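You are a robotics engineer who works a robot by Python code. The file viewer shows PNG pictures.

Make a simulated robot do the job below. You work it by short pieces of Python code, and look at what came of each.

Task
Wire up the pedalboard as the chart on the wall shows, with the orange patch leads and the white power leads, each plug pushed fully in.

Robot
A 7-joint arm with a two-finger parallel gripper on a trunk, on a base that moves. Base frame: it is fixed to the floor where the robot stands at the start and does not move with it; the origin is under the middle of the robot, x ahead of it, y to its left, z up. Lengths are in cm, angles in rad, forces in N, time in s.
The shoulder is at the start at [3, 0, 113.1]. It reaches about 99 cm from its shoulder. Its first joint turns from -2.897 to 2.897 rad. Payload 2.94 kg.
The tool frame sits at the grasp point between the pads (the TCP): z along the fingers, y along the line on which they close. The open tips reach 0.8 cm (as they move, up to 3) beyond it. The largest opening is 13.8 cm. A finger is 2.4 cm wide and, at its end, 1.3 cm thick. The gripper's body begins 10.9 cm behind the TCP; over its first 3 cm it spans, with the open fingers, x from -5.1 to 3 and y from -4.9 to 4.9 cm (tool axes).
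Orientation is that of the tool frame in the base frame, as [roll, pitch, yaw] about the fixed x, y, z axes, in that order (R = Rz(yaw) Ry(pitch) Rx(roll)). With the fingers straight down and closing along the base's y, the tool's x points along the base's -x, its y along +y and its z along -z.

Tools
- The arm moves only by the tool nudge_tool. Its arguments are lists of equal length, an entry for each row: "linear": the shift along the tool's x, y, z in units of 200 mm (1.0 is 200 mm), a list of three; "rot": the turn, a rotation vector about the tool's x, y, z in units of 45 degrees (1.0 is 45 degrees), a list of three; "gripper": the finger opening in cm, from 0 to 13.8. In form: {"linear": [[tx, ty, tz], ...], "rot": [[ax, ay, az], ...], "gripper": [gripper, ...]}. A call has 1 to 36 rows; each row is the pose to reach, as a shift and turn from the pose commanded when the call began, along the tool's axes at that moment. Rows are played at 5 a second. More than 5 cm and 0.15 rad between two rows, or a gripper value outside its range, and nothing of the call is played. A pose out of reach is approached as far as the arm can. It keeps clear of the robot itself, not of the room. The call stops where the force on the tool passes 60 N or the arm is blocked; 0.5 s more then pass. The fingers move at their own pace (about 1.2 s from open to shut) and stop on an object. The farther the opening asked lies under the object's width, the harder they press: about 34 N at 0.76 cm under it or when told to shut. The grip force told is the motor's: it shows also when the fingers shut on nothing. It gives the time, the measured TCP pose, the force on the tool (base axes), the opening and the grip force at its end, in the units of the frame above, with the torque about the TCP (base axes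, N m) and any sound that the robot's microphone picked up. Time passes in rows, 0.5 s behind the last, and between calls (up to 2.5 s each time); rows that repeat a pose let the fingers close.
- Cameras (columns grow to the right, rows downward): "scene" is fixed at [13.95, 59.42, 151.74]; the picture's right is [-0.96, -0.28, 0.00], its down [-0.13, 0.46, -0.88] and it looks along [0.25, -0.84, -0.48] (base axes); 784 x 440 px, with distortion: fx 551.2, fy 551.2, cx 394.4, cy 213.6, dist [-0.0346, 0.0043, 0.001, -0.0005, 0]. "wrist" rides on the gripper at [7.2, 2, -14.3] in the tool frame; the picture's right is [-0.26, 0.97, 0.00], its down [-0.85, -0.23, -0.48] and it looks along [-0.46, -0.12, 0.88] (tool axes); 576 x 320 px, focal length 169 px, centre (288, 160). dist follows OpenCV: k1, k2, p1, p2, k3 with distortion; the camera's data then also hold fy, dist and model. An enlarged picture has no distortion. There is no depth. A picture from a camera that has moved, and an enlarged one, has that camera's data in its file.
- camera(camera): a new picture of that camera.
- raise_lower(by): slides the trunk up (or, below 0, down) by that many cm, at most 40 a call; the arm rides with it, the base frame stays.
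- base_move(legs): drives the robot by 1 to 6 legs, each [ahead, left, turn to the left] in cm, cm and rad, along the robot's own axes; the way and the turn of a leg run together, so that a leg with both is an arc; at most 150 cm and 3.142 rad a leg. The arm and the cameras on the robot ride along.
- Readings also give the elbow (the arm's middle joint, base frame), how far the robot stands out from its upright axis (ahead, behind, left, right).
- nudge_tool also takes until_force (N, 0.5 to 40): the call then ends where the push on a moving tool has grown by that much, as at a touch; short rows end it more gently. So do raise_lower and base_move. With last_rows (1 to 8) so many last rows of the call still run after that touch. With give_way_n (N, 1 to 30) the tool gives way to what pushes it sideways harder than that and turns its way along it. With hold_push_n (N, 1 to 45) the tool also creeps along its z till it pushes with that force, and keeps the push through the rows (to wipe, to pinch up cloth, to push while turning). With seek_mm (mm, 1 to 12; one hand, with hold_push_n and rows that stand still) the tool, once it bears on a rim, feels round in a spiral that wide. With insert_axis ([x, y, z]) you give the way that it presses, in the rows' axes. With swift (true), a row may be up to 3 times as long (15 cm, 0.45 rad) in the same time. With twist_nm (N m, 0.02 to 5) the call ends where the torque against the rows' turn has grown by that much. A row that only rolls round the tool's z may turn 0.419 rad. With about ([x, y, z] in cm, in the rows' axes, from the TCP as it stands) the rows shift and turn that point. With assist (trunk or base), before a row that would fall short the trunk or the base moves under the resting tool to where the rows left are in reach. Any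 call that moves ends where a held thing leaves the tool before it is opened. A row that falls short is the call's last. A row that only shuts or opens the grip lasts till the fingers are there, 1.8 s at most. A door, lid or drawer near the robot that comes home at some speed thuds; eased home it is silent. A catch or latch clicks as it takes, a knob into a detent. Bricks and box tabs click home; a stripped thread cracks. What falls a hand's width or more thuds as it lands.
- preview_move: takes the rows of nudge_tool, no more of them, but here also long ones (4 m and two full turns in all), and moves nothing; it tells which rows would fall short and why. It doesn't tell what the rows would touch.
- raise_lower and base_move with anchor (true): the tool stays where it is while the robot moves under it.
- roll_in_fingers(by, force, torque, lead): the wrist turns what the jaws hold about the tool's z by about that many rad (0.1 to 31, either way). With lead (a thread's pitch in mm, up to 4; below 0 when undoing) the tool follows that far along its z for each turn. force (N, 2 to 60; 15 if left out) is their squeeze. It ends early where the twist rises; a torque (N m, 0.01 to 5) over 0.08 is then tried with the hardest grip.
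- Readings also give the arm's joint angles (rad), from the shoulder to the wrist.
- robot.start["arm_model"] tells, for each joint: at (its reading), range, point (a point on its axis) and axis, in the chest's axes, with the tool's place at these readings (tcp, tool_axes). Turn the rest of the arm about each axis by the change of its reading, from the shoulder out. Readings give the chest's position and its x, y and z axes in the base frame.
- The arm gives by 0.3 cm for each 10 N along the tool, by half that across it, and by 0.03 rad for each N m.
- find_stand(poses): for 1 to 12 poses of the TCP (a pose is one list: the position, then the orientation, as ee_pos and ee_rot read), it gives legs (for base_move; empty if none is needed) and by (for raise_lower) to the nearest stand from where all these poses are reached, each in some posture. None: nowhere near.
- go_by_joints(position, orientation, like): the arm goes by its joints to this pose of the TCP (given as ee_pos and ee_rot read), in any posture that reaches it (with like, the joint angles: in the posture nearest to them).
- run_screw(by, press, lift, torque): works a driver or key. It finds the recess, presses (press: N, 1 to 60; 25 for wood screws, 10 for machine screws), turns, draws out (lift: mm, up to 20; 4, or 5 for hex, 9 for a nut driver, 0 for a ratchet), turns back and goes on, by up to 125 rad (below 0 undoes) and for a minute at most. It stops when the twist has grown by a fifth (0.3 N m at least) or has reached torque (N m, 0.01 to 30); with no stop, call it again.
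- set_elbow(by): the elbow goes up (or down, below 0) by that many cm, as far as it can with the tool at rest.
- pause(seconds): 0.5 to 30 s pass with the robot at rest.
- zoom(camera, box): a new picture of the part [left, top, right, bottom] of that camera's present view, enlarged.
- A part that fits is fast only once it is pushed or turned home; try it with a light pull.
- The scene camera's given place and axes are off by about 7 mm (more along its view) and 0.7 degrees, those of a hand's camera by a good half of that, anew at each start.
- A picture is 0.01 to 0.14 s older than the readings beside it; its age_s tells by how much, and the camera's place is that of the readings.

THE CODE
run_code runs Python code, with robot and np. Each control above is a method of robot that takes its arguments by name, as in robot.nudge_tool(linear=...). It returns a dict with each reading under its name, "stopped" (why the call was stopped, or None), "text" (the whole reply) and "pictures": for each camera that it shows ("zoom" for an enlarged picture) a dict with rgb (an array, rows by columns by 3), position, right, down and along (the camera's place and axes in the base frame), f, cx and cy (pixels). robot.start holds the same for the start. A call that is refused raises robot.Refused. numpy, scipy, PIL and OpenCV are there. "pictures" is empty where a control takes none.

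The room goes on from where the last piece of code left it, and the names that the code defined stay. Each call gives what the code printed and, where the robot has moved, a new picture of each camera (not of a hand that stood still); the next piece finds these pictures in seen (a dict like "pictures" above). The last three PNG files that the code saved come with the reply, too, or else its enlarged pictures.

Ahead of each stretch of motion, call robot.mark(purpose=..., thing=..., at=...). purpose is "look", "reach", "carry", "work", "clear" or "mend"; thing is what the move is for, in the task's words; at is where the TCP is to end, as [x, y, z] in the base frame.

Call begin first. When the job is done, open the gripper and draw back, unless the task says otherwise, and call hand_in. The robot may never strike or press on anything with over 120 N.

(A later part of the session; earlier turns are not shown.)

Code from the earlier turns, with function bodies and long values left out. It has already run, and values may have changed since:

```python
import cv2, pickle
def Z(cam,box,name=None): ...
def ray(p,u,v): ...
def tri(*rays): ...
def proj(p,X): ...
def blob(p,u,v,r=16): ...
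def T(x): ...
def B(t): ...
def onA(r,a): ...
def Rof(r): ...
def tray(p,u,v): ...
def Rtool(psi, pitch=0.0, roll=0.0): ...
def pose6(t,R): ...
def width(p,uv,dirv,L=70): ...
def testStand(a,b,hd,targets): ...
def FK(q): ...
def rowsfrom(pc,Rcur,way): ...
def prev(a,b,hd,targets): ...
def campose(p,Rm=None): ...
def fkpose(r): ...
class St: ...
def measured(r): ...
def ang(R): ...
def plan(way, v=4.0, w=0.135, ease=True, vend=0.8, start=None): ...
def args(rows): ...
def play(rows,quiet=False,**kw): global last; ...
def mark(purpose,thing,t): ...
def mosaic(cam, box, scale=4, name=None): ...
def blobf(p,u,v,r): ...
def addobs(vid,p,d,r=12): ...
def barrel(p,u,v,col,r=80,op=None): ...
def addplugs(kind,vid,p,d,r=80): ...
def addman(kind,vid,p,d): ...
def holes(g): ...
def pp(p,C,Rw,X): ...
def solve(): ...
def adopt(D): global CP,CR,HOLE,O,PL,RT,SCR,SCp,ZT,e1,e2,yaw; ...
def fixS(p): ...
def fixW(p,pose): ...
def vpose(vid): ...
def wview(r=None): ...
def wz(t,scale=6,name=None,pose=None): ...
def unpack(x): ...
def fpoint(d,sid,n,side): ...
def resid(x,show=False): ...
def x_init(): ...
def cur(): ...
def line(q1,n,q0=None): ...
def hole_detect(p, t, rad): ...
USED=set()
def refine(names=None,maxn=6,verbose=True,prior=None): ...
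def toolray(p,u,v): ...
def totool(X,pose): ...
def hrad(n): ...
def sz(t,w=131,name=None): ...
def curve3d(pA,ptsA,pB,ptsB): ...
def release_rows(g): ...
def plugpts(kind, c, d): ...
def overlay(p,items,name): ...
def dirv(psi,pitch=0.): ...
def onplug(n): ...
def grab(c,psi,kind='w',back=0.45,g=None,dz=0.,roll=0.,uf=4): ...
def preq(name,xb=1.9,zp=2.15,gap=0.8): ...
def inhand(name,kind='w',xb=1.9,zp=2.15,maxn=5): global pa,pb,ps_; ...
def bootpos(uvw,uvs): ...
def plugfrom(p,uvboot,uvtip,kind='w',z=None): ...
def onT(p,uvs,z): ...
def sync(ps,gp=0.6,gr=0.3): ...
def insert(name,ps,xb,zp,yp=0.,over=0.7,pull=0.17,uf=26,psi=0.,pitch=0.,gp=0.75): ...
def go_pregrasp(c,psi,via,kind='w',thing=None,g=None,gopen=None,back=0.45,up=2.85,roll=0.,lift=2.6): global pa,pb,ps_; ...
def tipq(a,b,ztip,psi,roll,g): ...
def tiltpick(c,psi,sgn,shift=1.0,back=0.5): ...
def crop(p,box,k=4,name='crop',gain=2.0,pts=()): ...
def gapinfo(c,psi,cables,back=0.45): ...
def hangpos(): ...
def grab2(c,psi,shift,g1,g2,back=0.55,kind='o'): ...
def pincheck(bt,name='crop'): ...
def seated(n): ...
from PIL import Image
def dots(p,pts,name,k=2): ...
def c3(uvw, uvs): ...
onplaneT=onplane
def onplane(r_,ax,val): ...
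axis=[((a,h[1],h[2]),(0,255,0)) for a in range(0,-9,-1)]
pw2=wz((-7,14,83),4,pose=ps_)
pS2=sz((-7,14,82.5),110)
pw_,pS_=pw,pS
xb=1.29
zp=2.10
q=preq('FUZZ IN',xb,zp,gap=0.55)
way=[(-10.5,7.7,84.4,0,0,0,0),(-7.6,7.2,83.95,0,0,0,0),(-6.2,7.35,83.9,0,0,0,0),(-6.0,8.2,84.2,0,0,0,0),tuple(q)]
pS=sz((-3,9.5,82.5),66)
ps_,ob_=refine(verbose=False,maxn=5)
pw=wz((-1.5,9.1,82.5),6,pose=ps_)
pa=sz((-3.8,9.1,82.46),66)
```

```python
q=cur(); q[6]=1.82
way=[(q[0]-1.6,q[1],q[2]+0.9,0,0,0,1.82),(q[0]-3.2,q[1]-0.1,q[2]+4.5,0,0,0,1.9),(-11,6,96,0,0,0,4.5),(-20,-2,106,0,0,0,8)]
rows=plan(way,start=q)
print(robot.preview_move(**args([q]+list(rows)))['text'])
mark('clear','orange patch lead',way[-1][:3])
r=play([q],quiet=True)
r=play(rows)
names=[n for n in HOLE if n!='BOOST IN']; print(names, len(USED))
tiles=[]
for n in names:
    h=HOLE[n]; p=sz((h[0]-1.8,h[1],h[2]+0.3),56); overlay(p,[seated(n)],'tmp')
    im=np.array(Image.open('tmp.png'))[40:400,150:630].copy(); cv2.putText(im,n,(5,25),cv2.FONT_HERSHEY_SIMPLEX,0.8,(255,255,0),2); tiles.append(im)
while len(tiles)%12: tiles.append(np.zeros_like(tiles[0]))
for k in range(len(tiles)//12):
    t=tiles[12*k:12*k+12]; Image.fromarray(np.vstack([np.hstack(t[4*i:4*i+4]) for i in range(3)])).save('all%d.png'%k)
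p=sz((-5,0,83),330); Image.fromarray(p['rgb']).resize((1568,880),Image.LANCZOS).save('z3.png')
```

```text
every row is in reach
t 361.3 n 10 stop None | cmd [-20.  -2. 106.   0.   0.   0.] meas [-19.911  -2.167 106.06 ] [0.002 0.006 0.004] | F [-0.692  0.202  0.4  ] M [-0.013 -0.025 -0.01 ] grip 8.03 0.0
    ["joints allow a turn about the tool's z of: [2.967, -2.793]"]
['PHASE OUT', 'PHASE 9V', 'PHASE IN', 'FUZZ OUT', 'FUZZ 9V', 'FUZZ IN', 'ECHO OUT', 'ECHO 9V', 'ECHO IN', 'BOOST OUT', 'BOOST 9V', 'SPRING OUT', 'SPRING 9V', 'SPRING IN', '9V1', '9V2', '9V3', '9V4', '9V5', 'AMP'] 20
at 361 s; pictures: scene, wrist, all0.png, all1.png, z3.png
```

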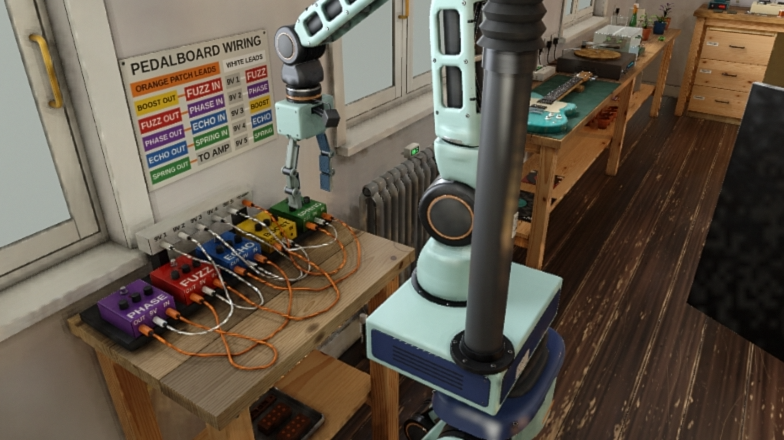

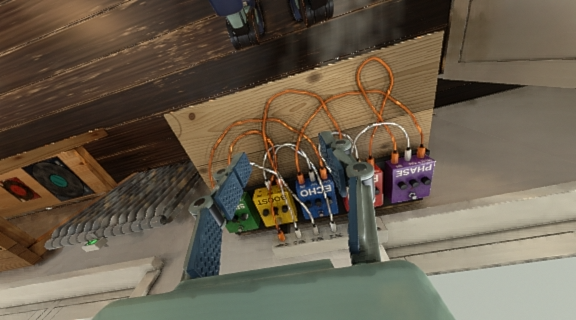

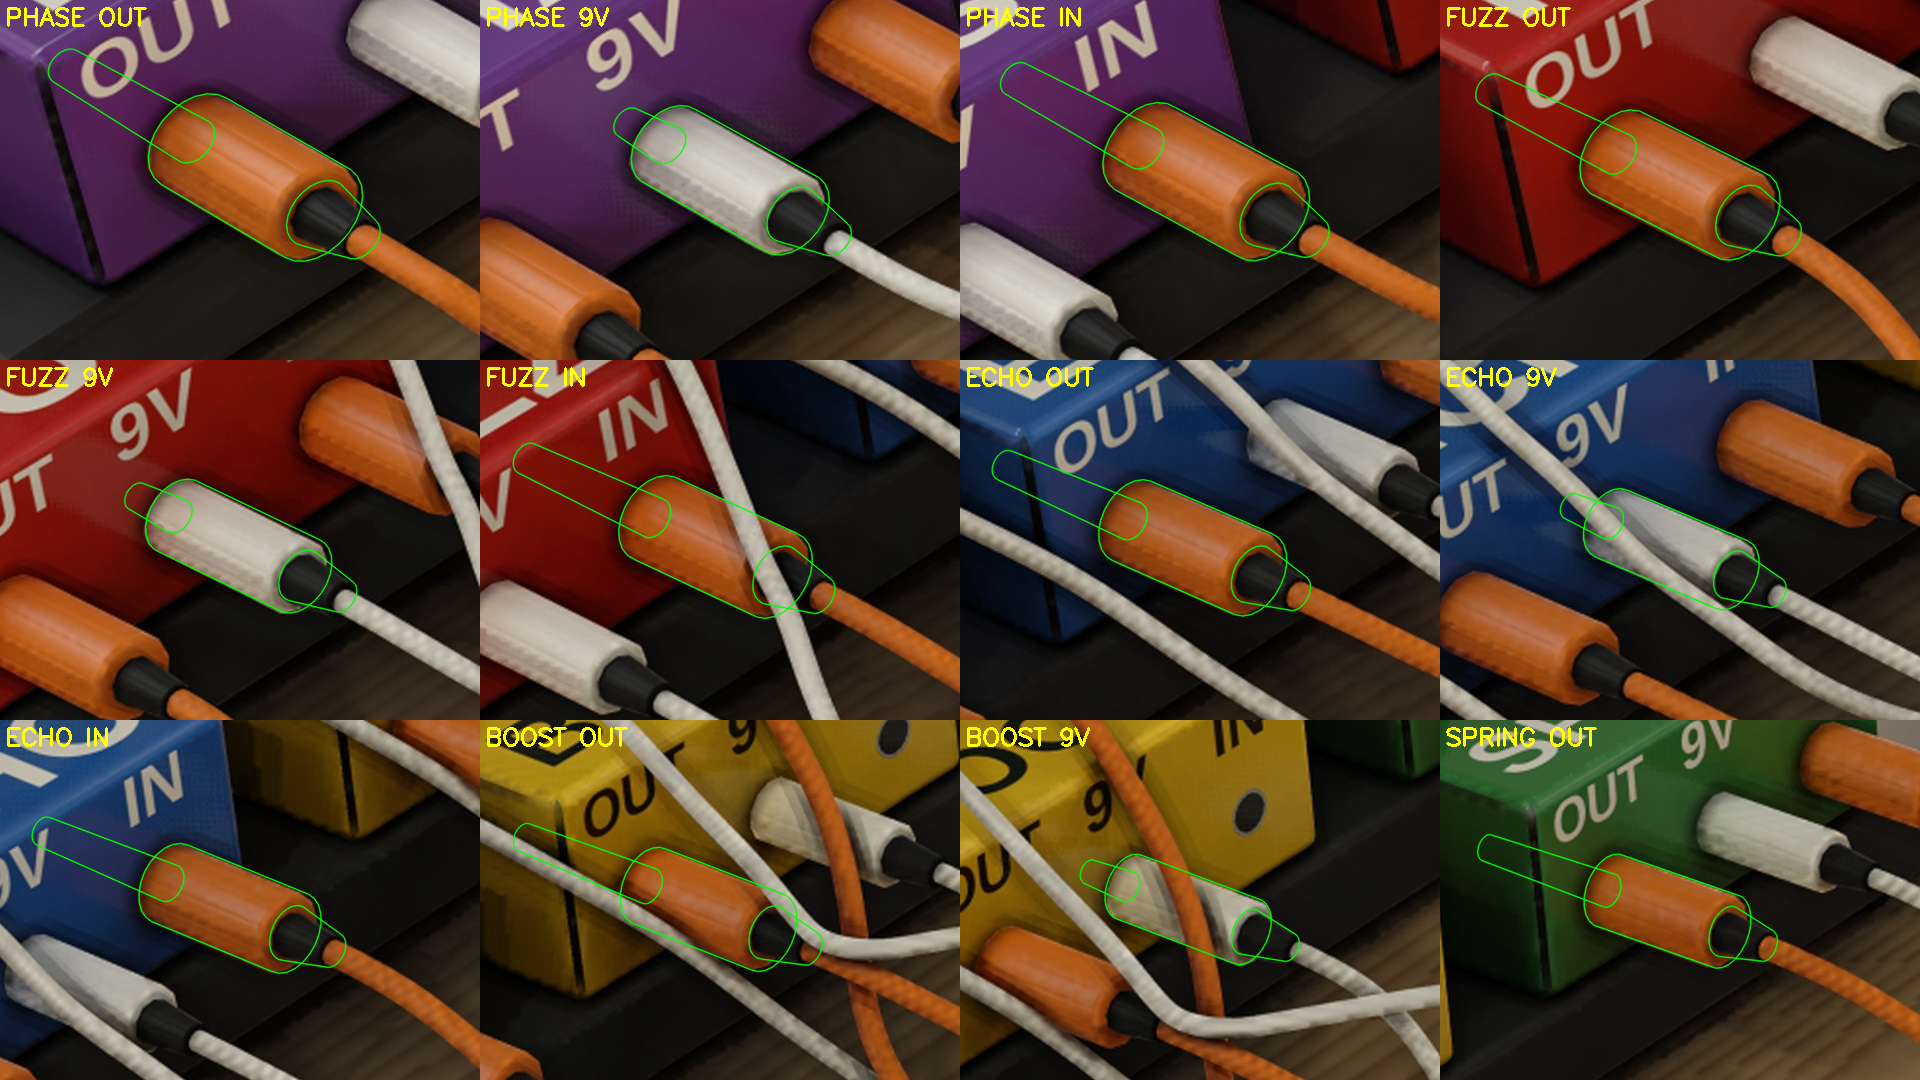

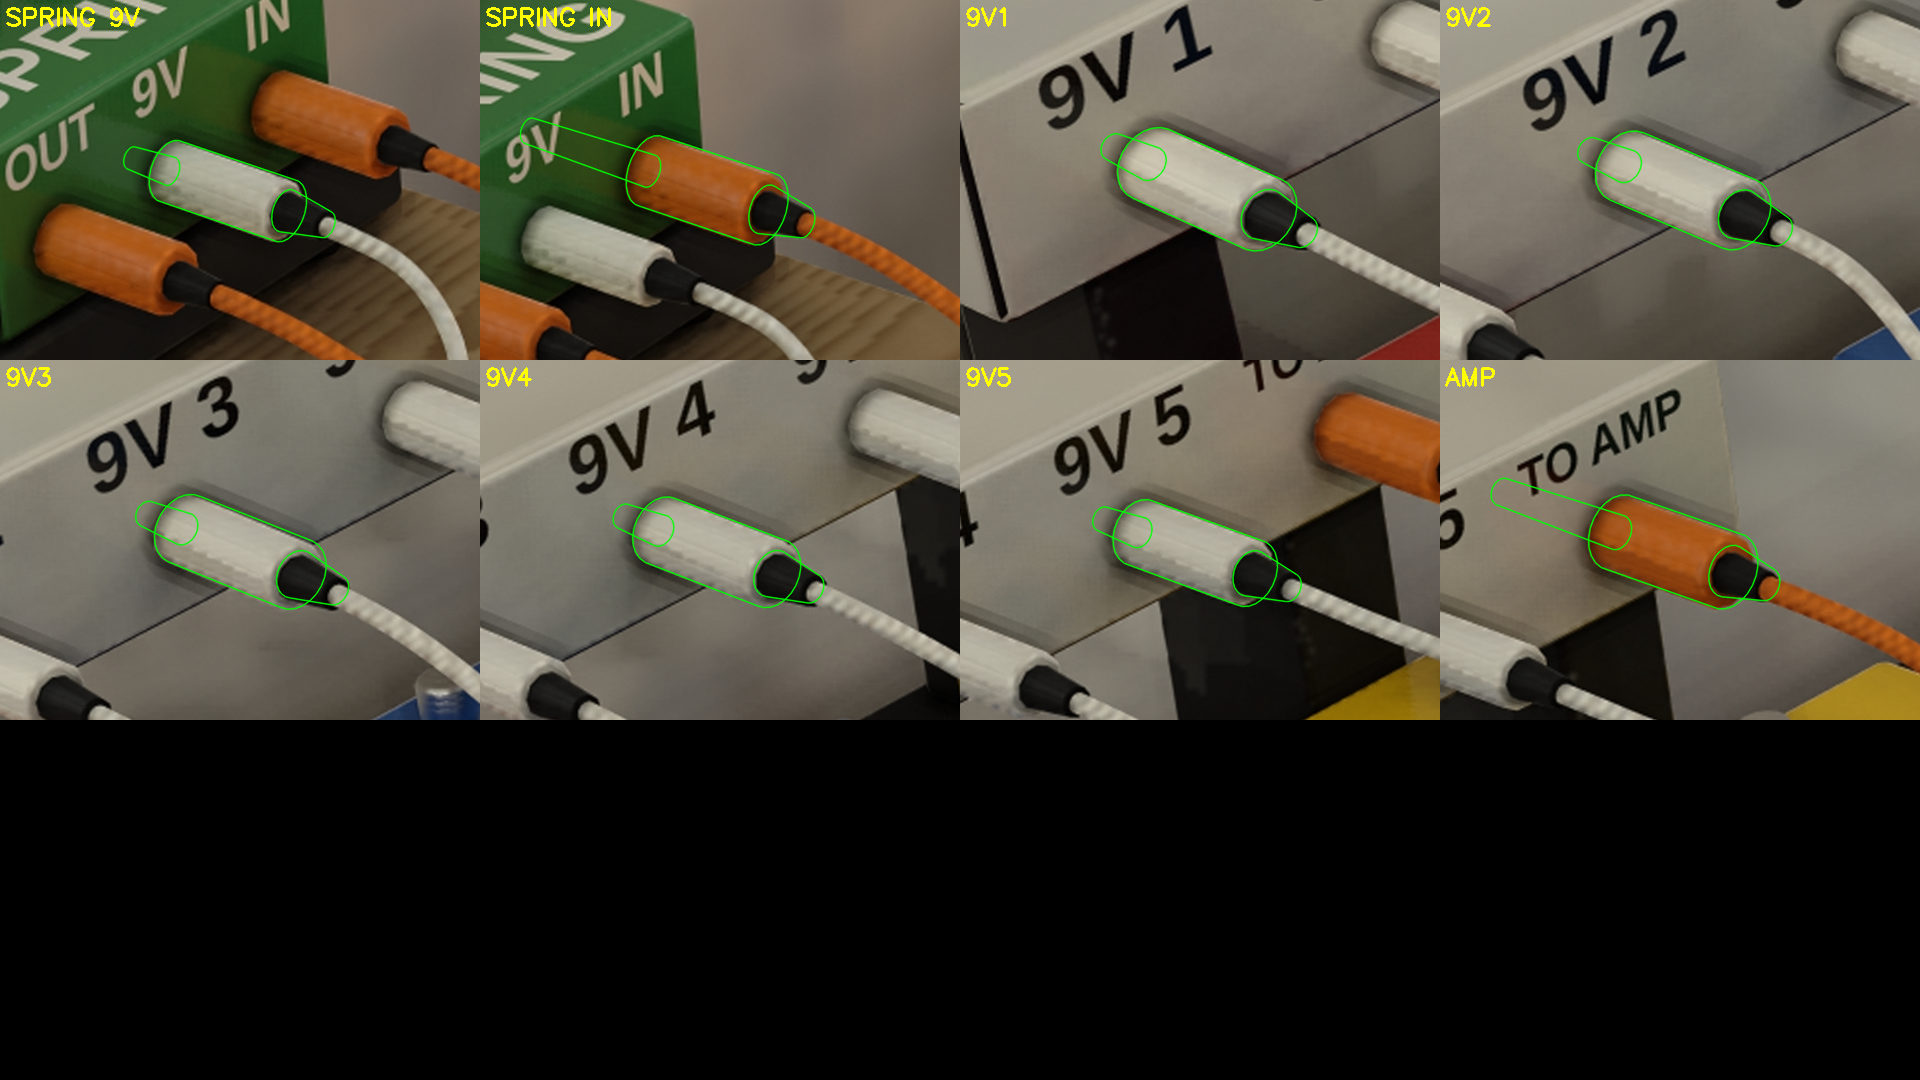

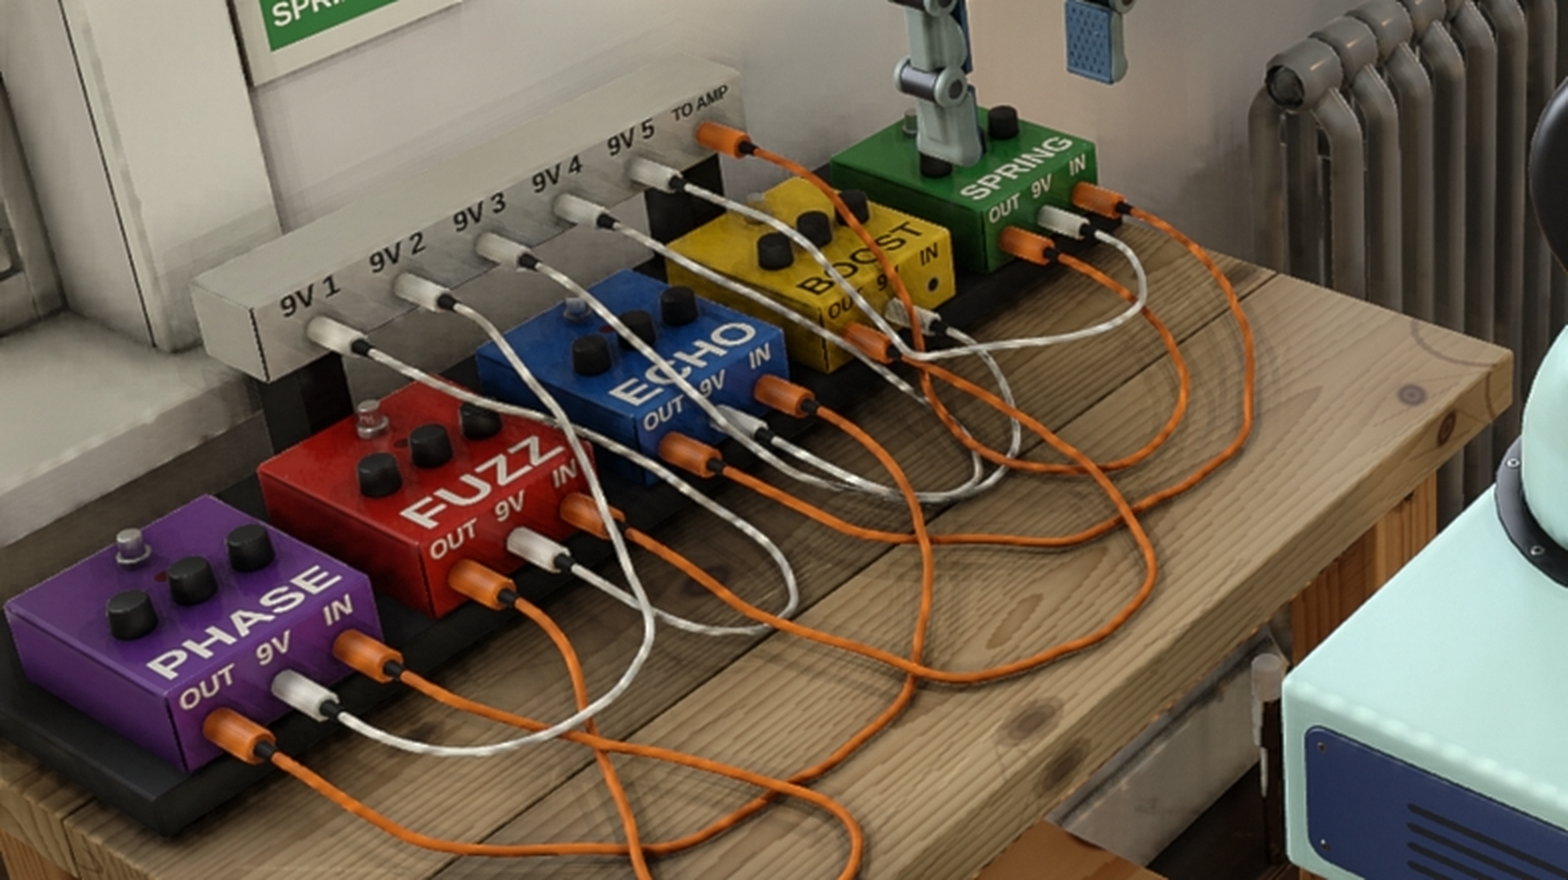

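```python
Z('scene',[60,20,370,194],'z1')
p=sz((-7,-4,81),110); Image.fromarray(p['rgb']).resize((1568,880),Image.LANCZOS).save('z2.png')
p=wz((-4,-4,82),5); Image.fromarray(p['rgb']).resize((1152,640),Image.LANCZOS).save('z3.png')
```

```text
at 361 s; pictures: z1.png, z2.png, z3.png
```

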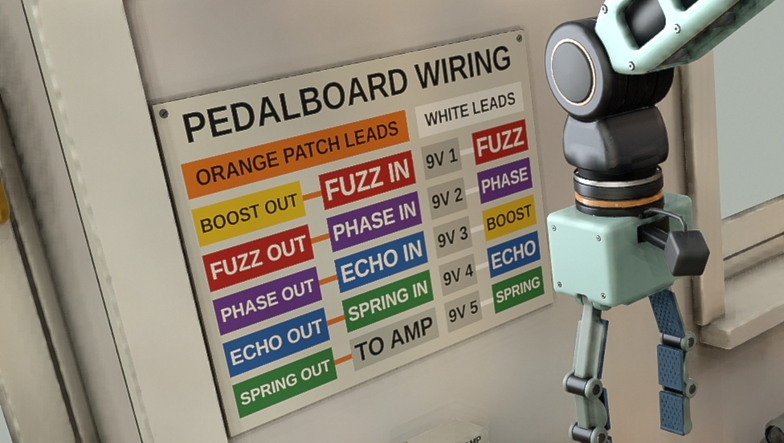

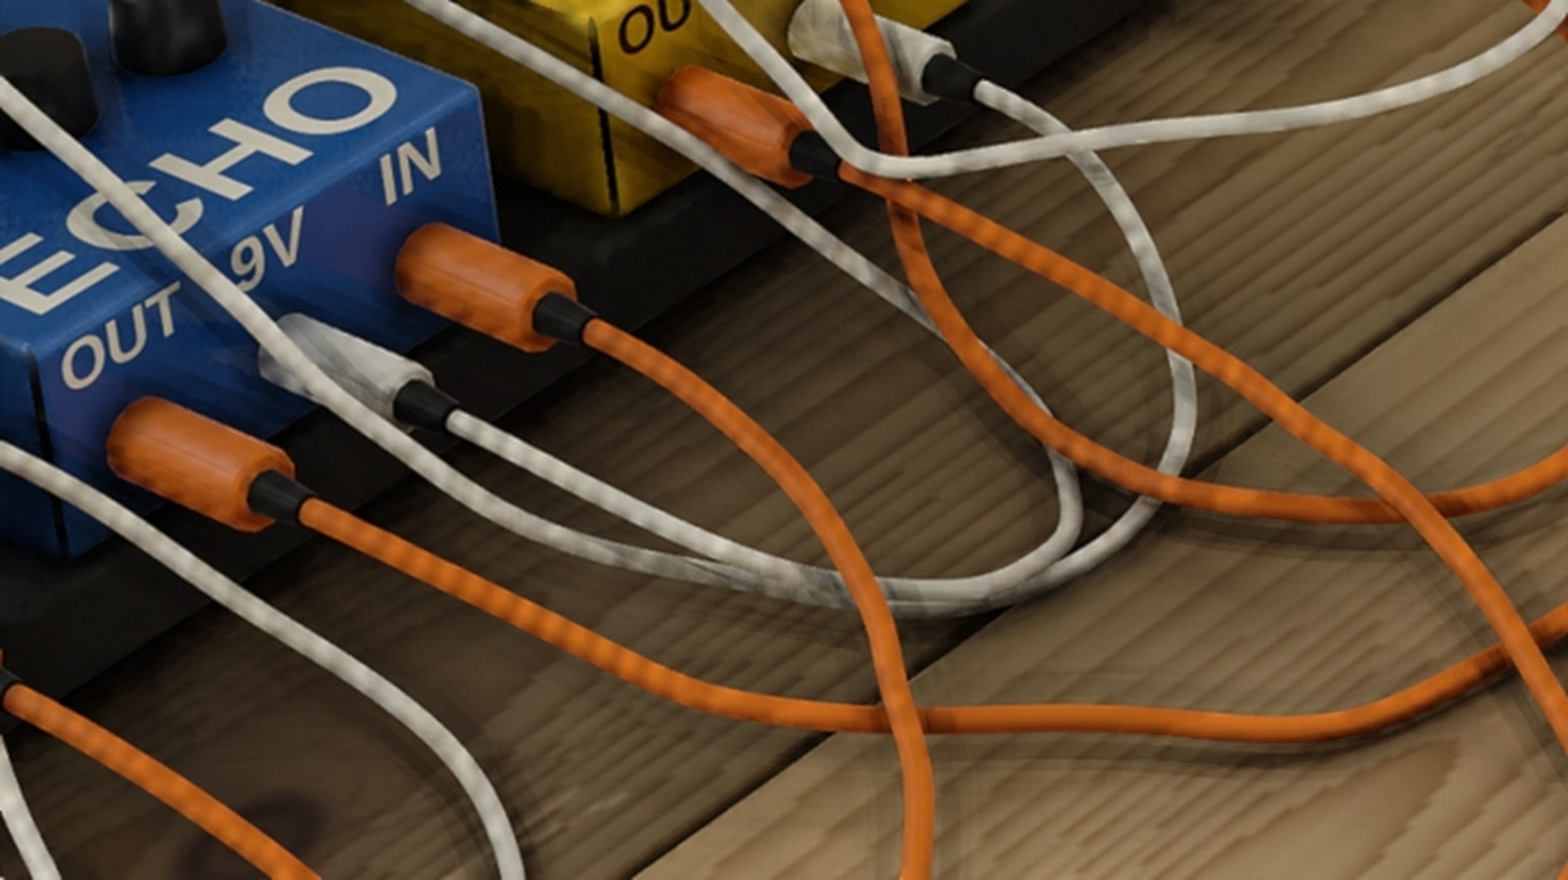

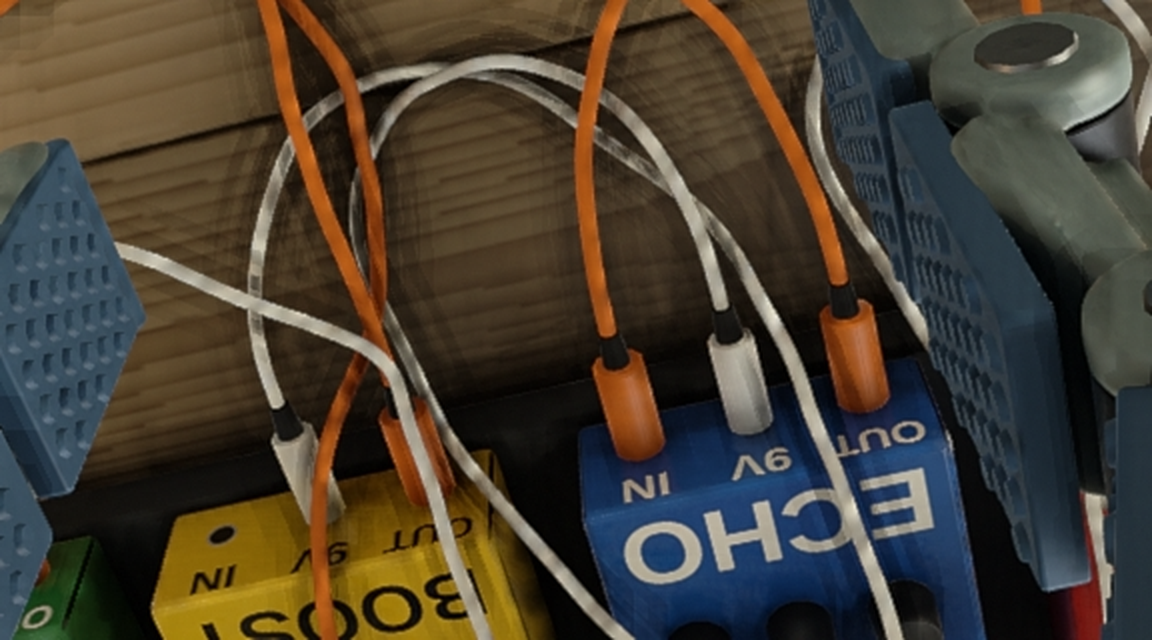

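Request:
hand_in()

```text
Handed in.
```

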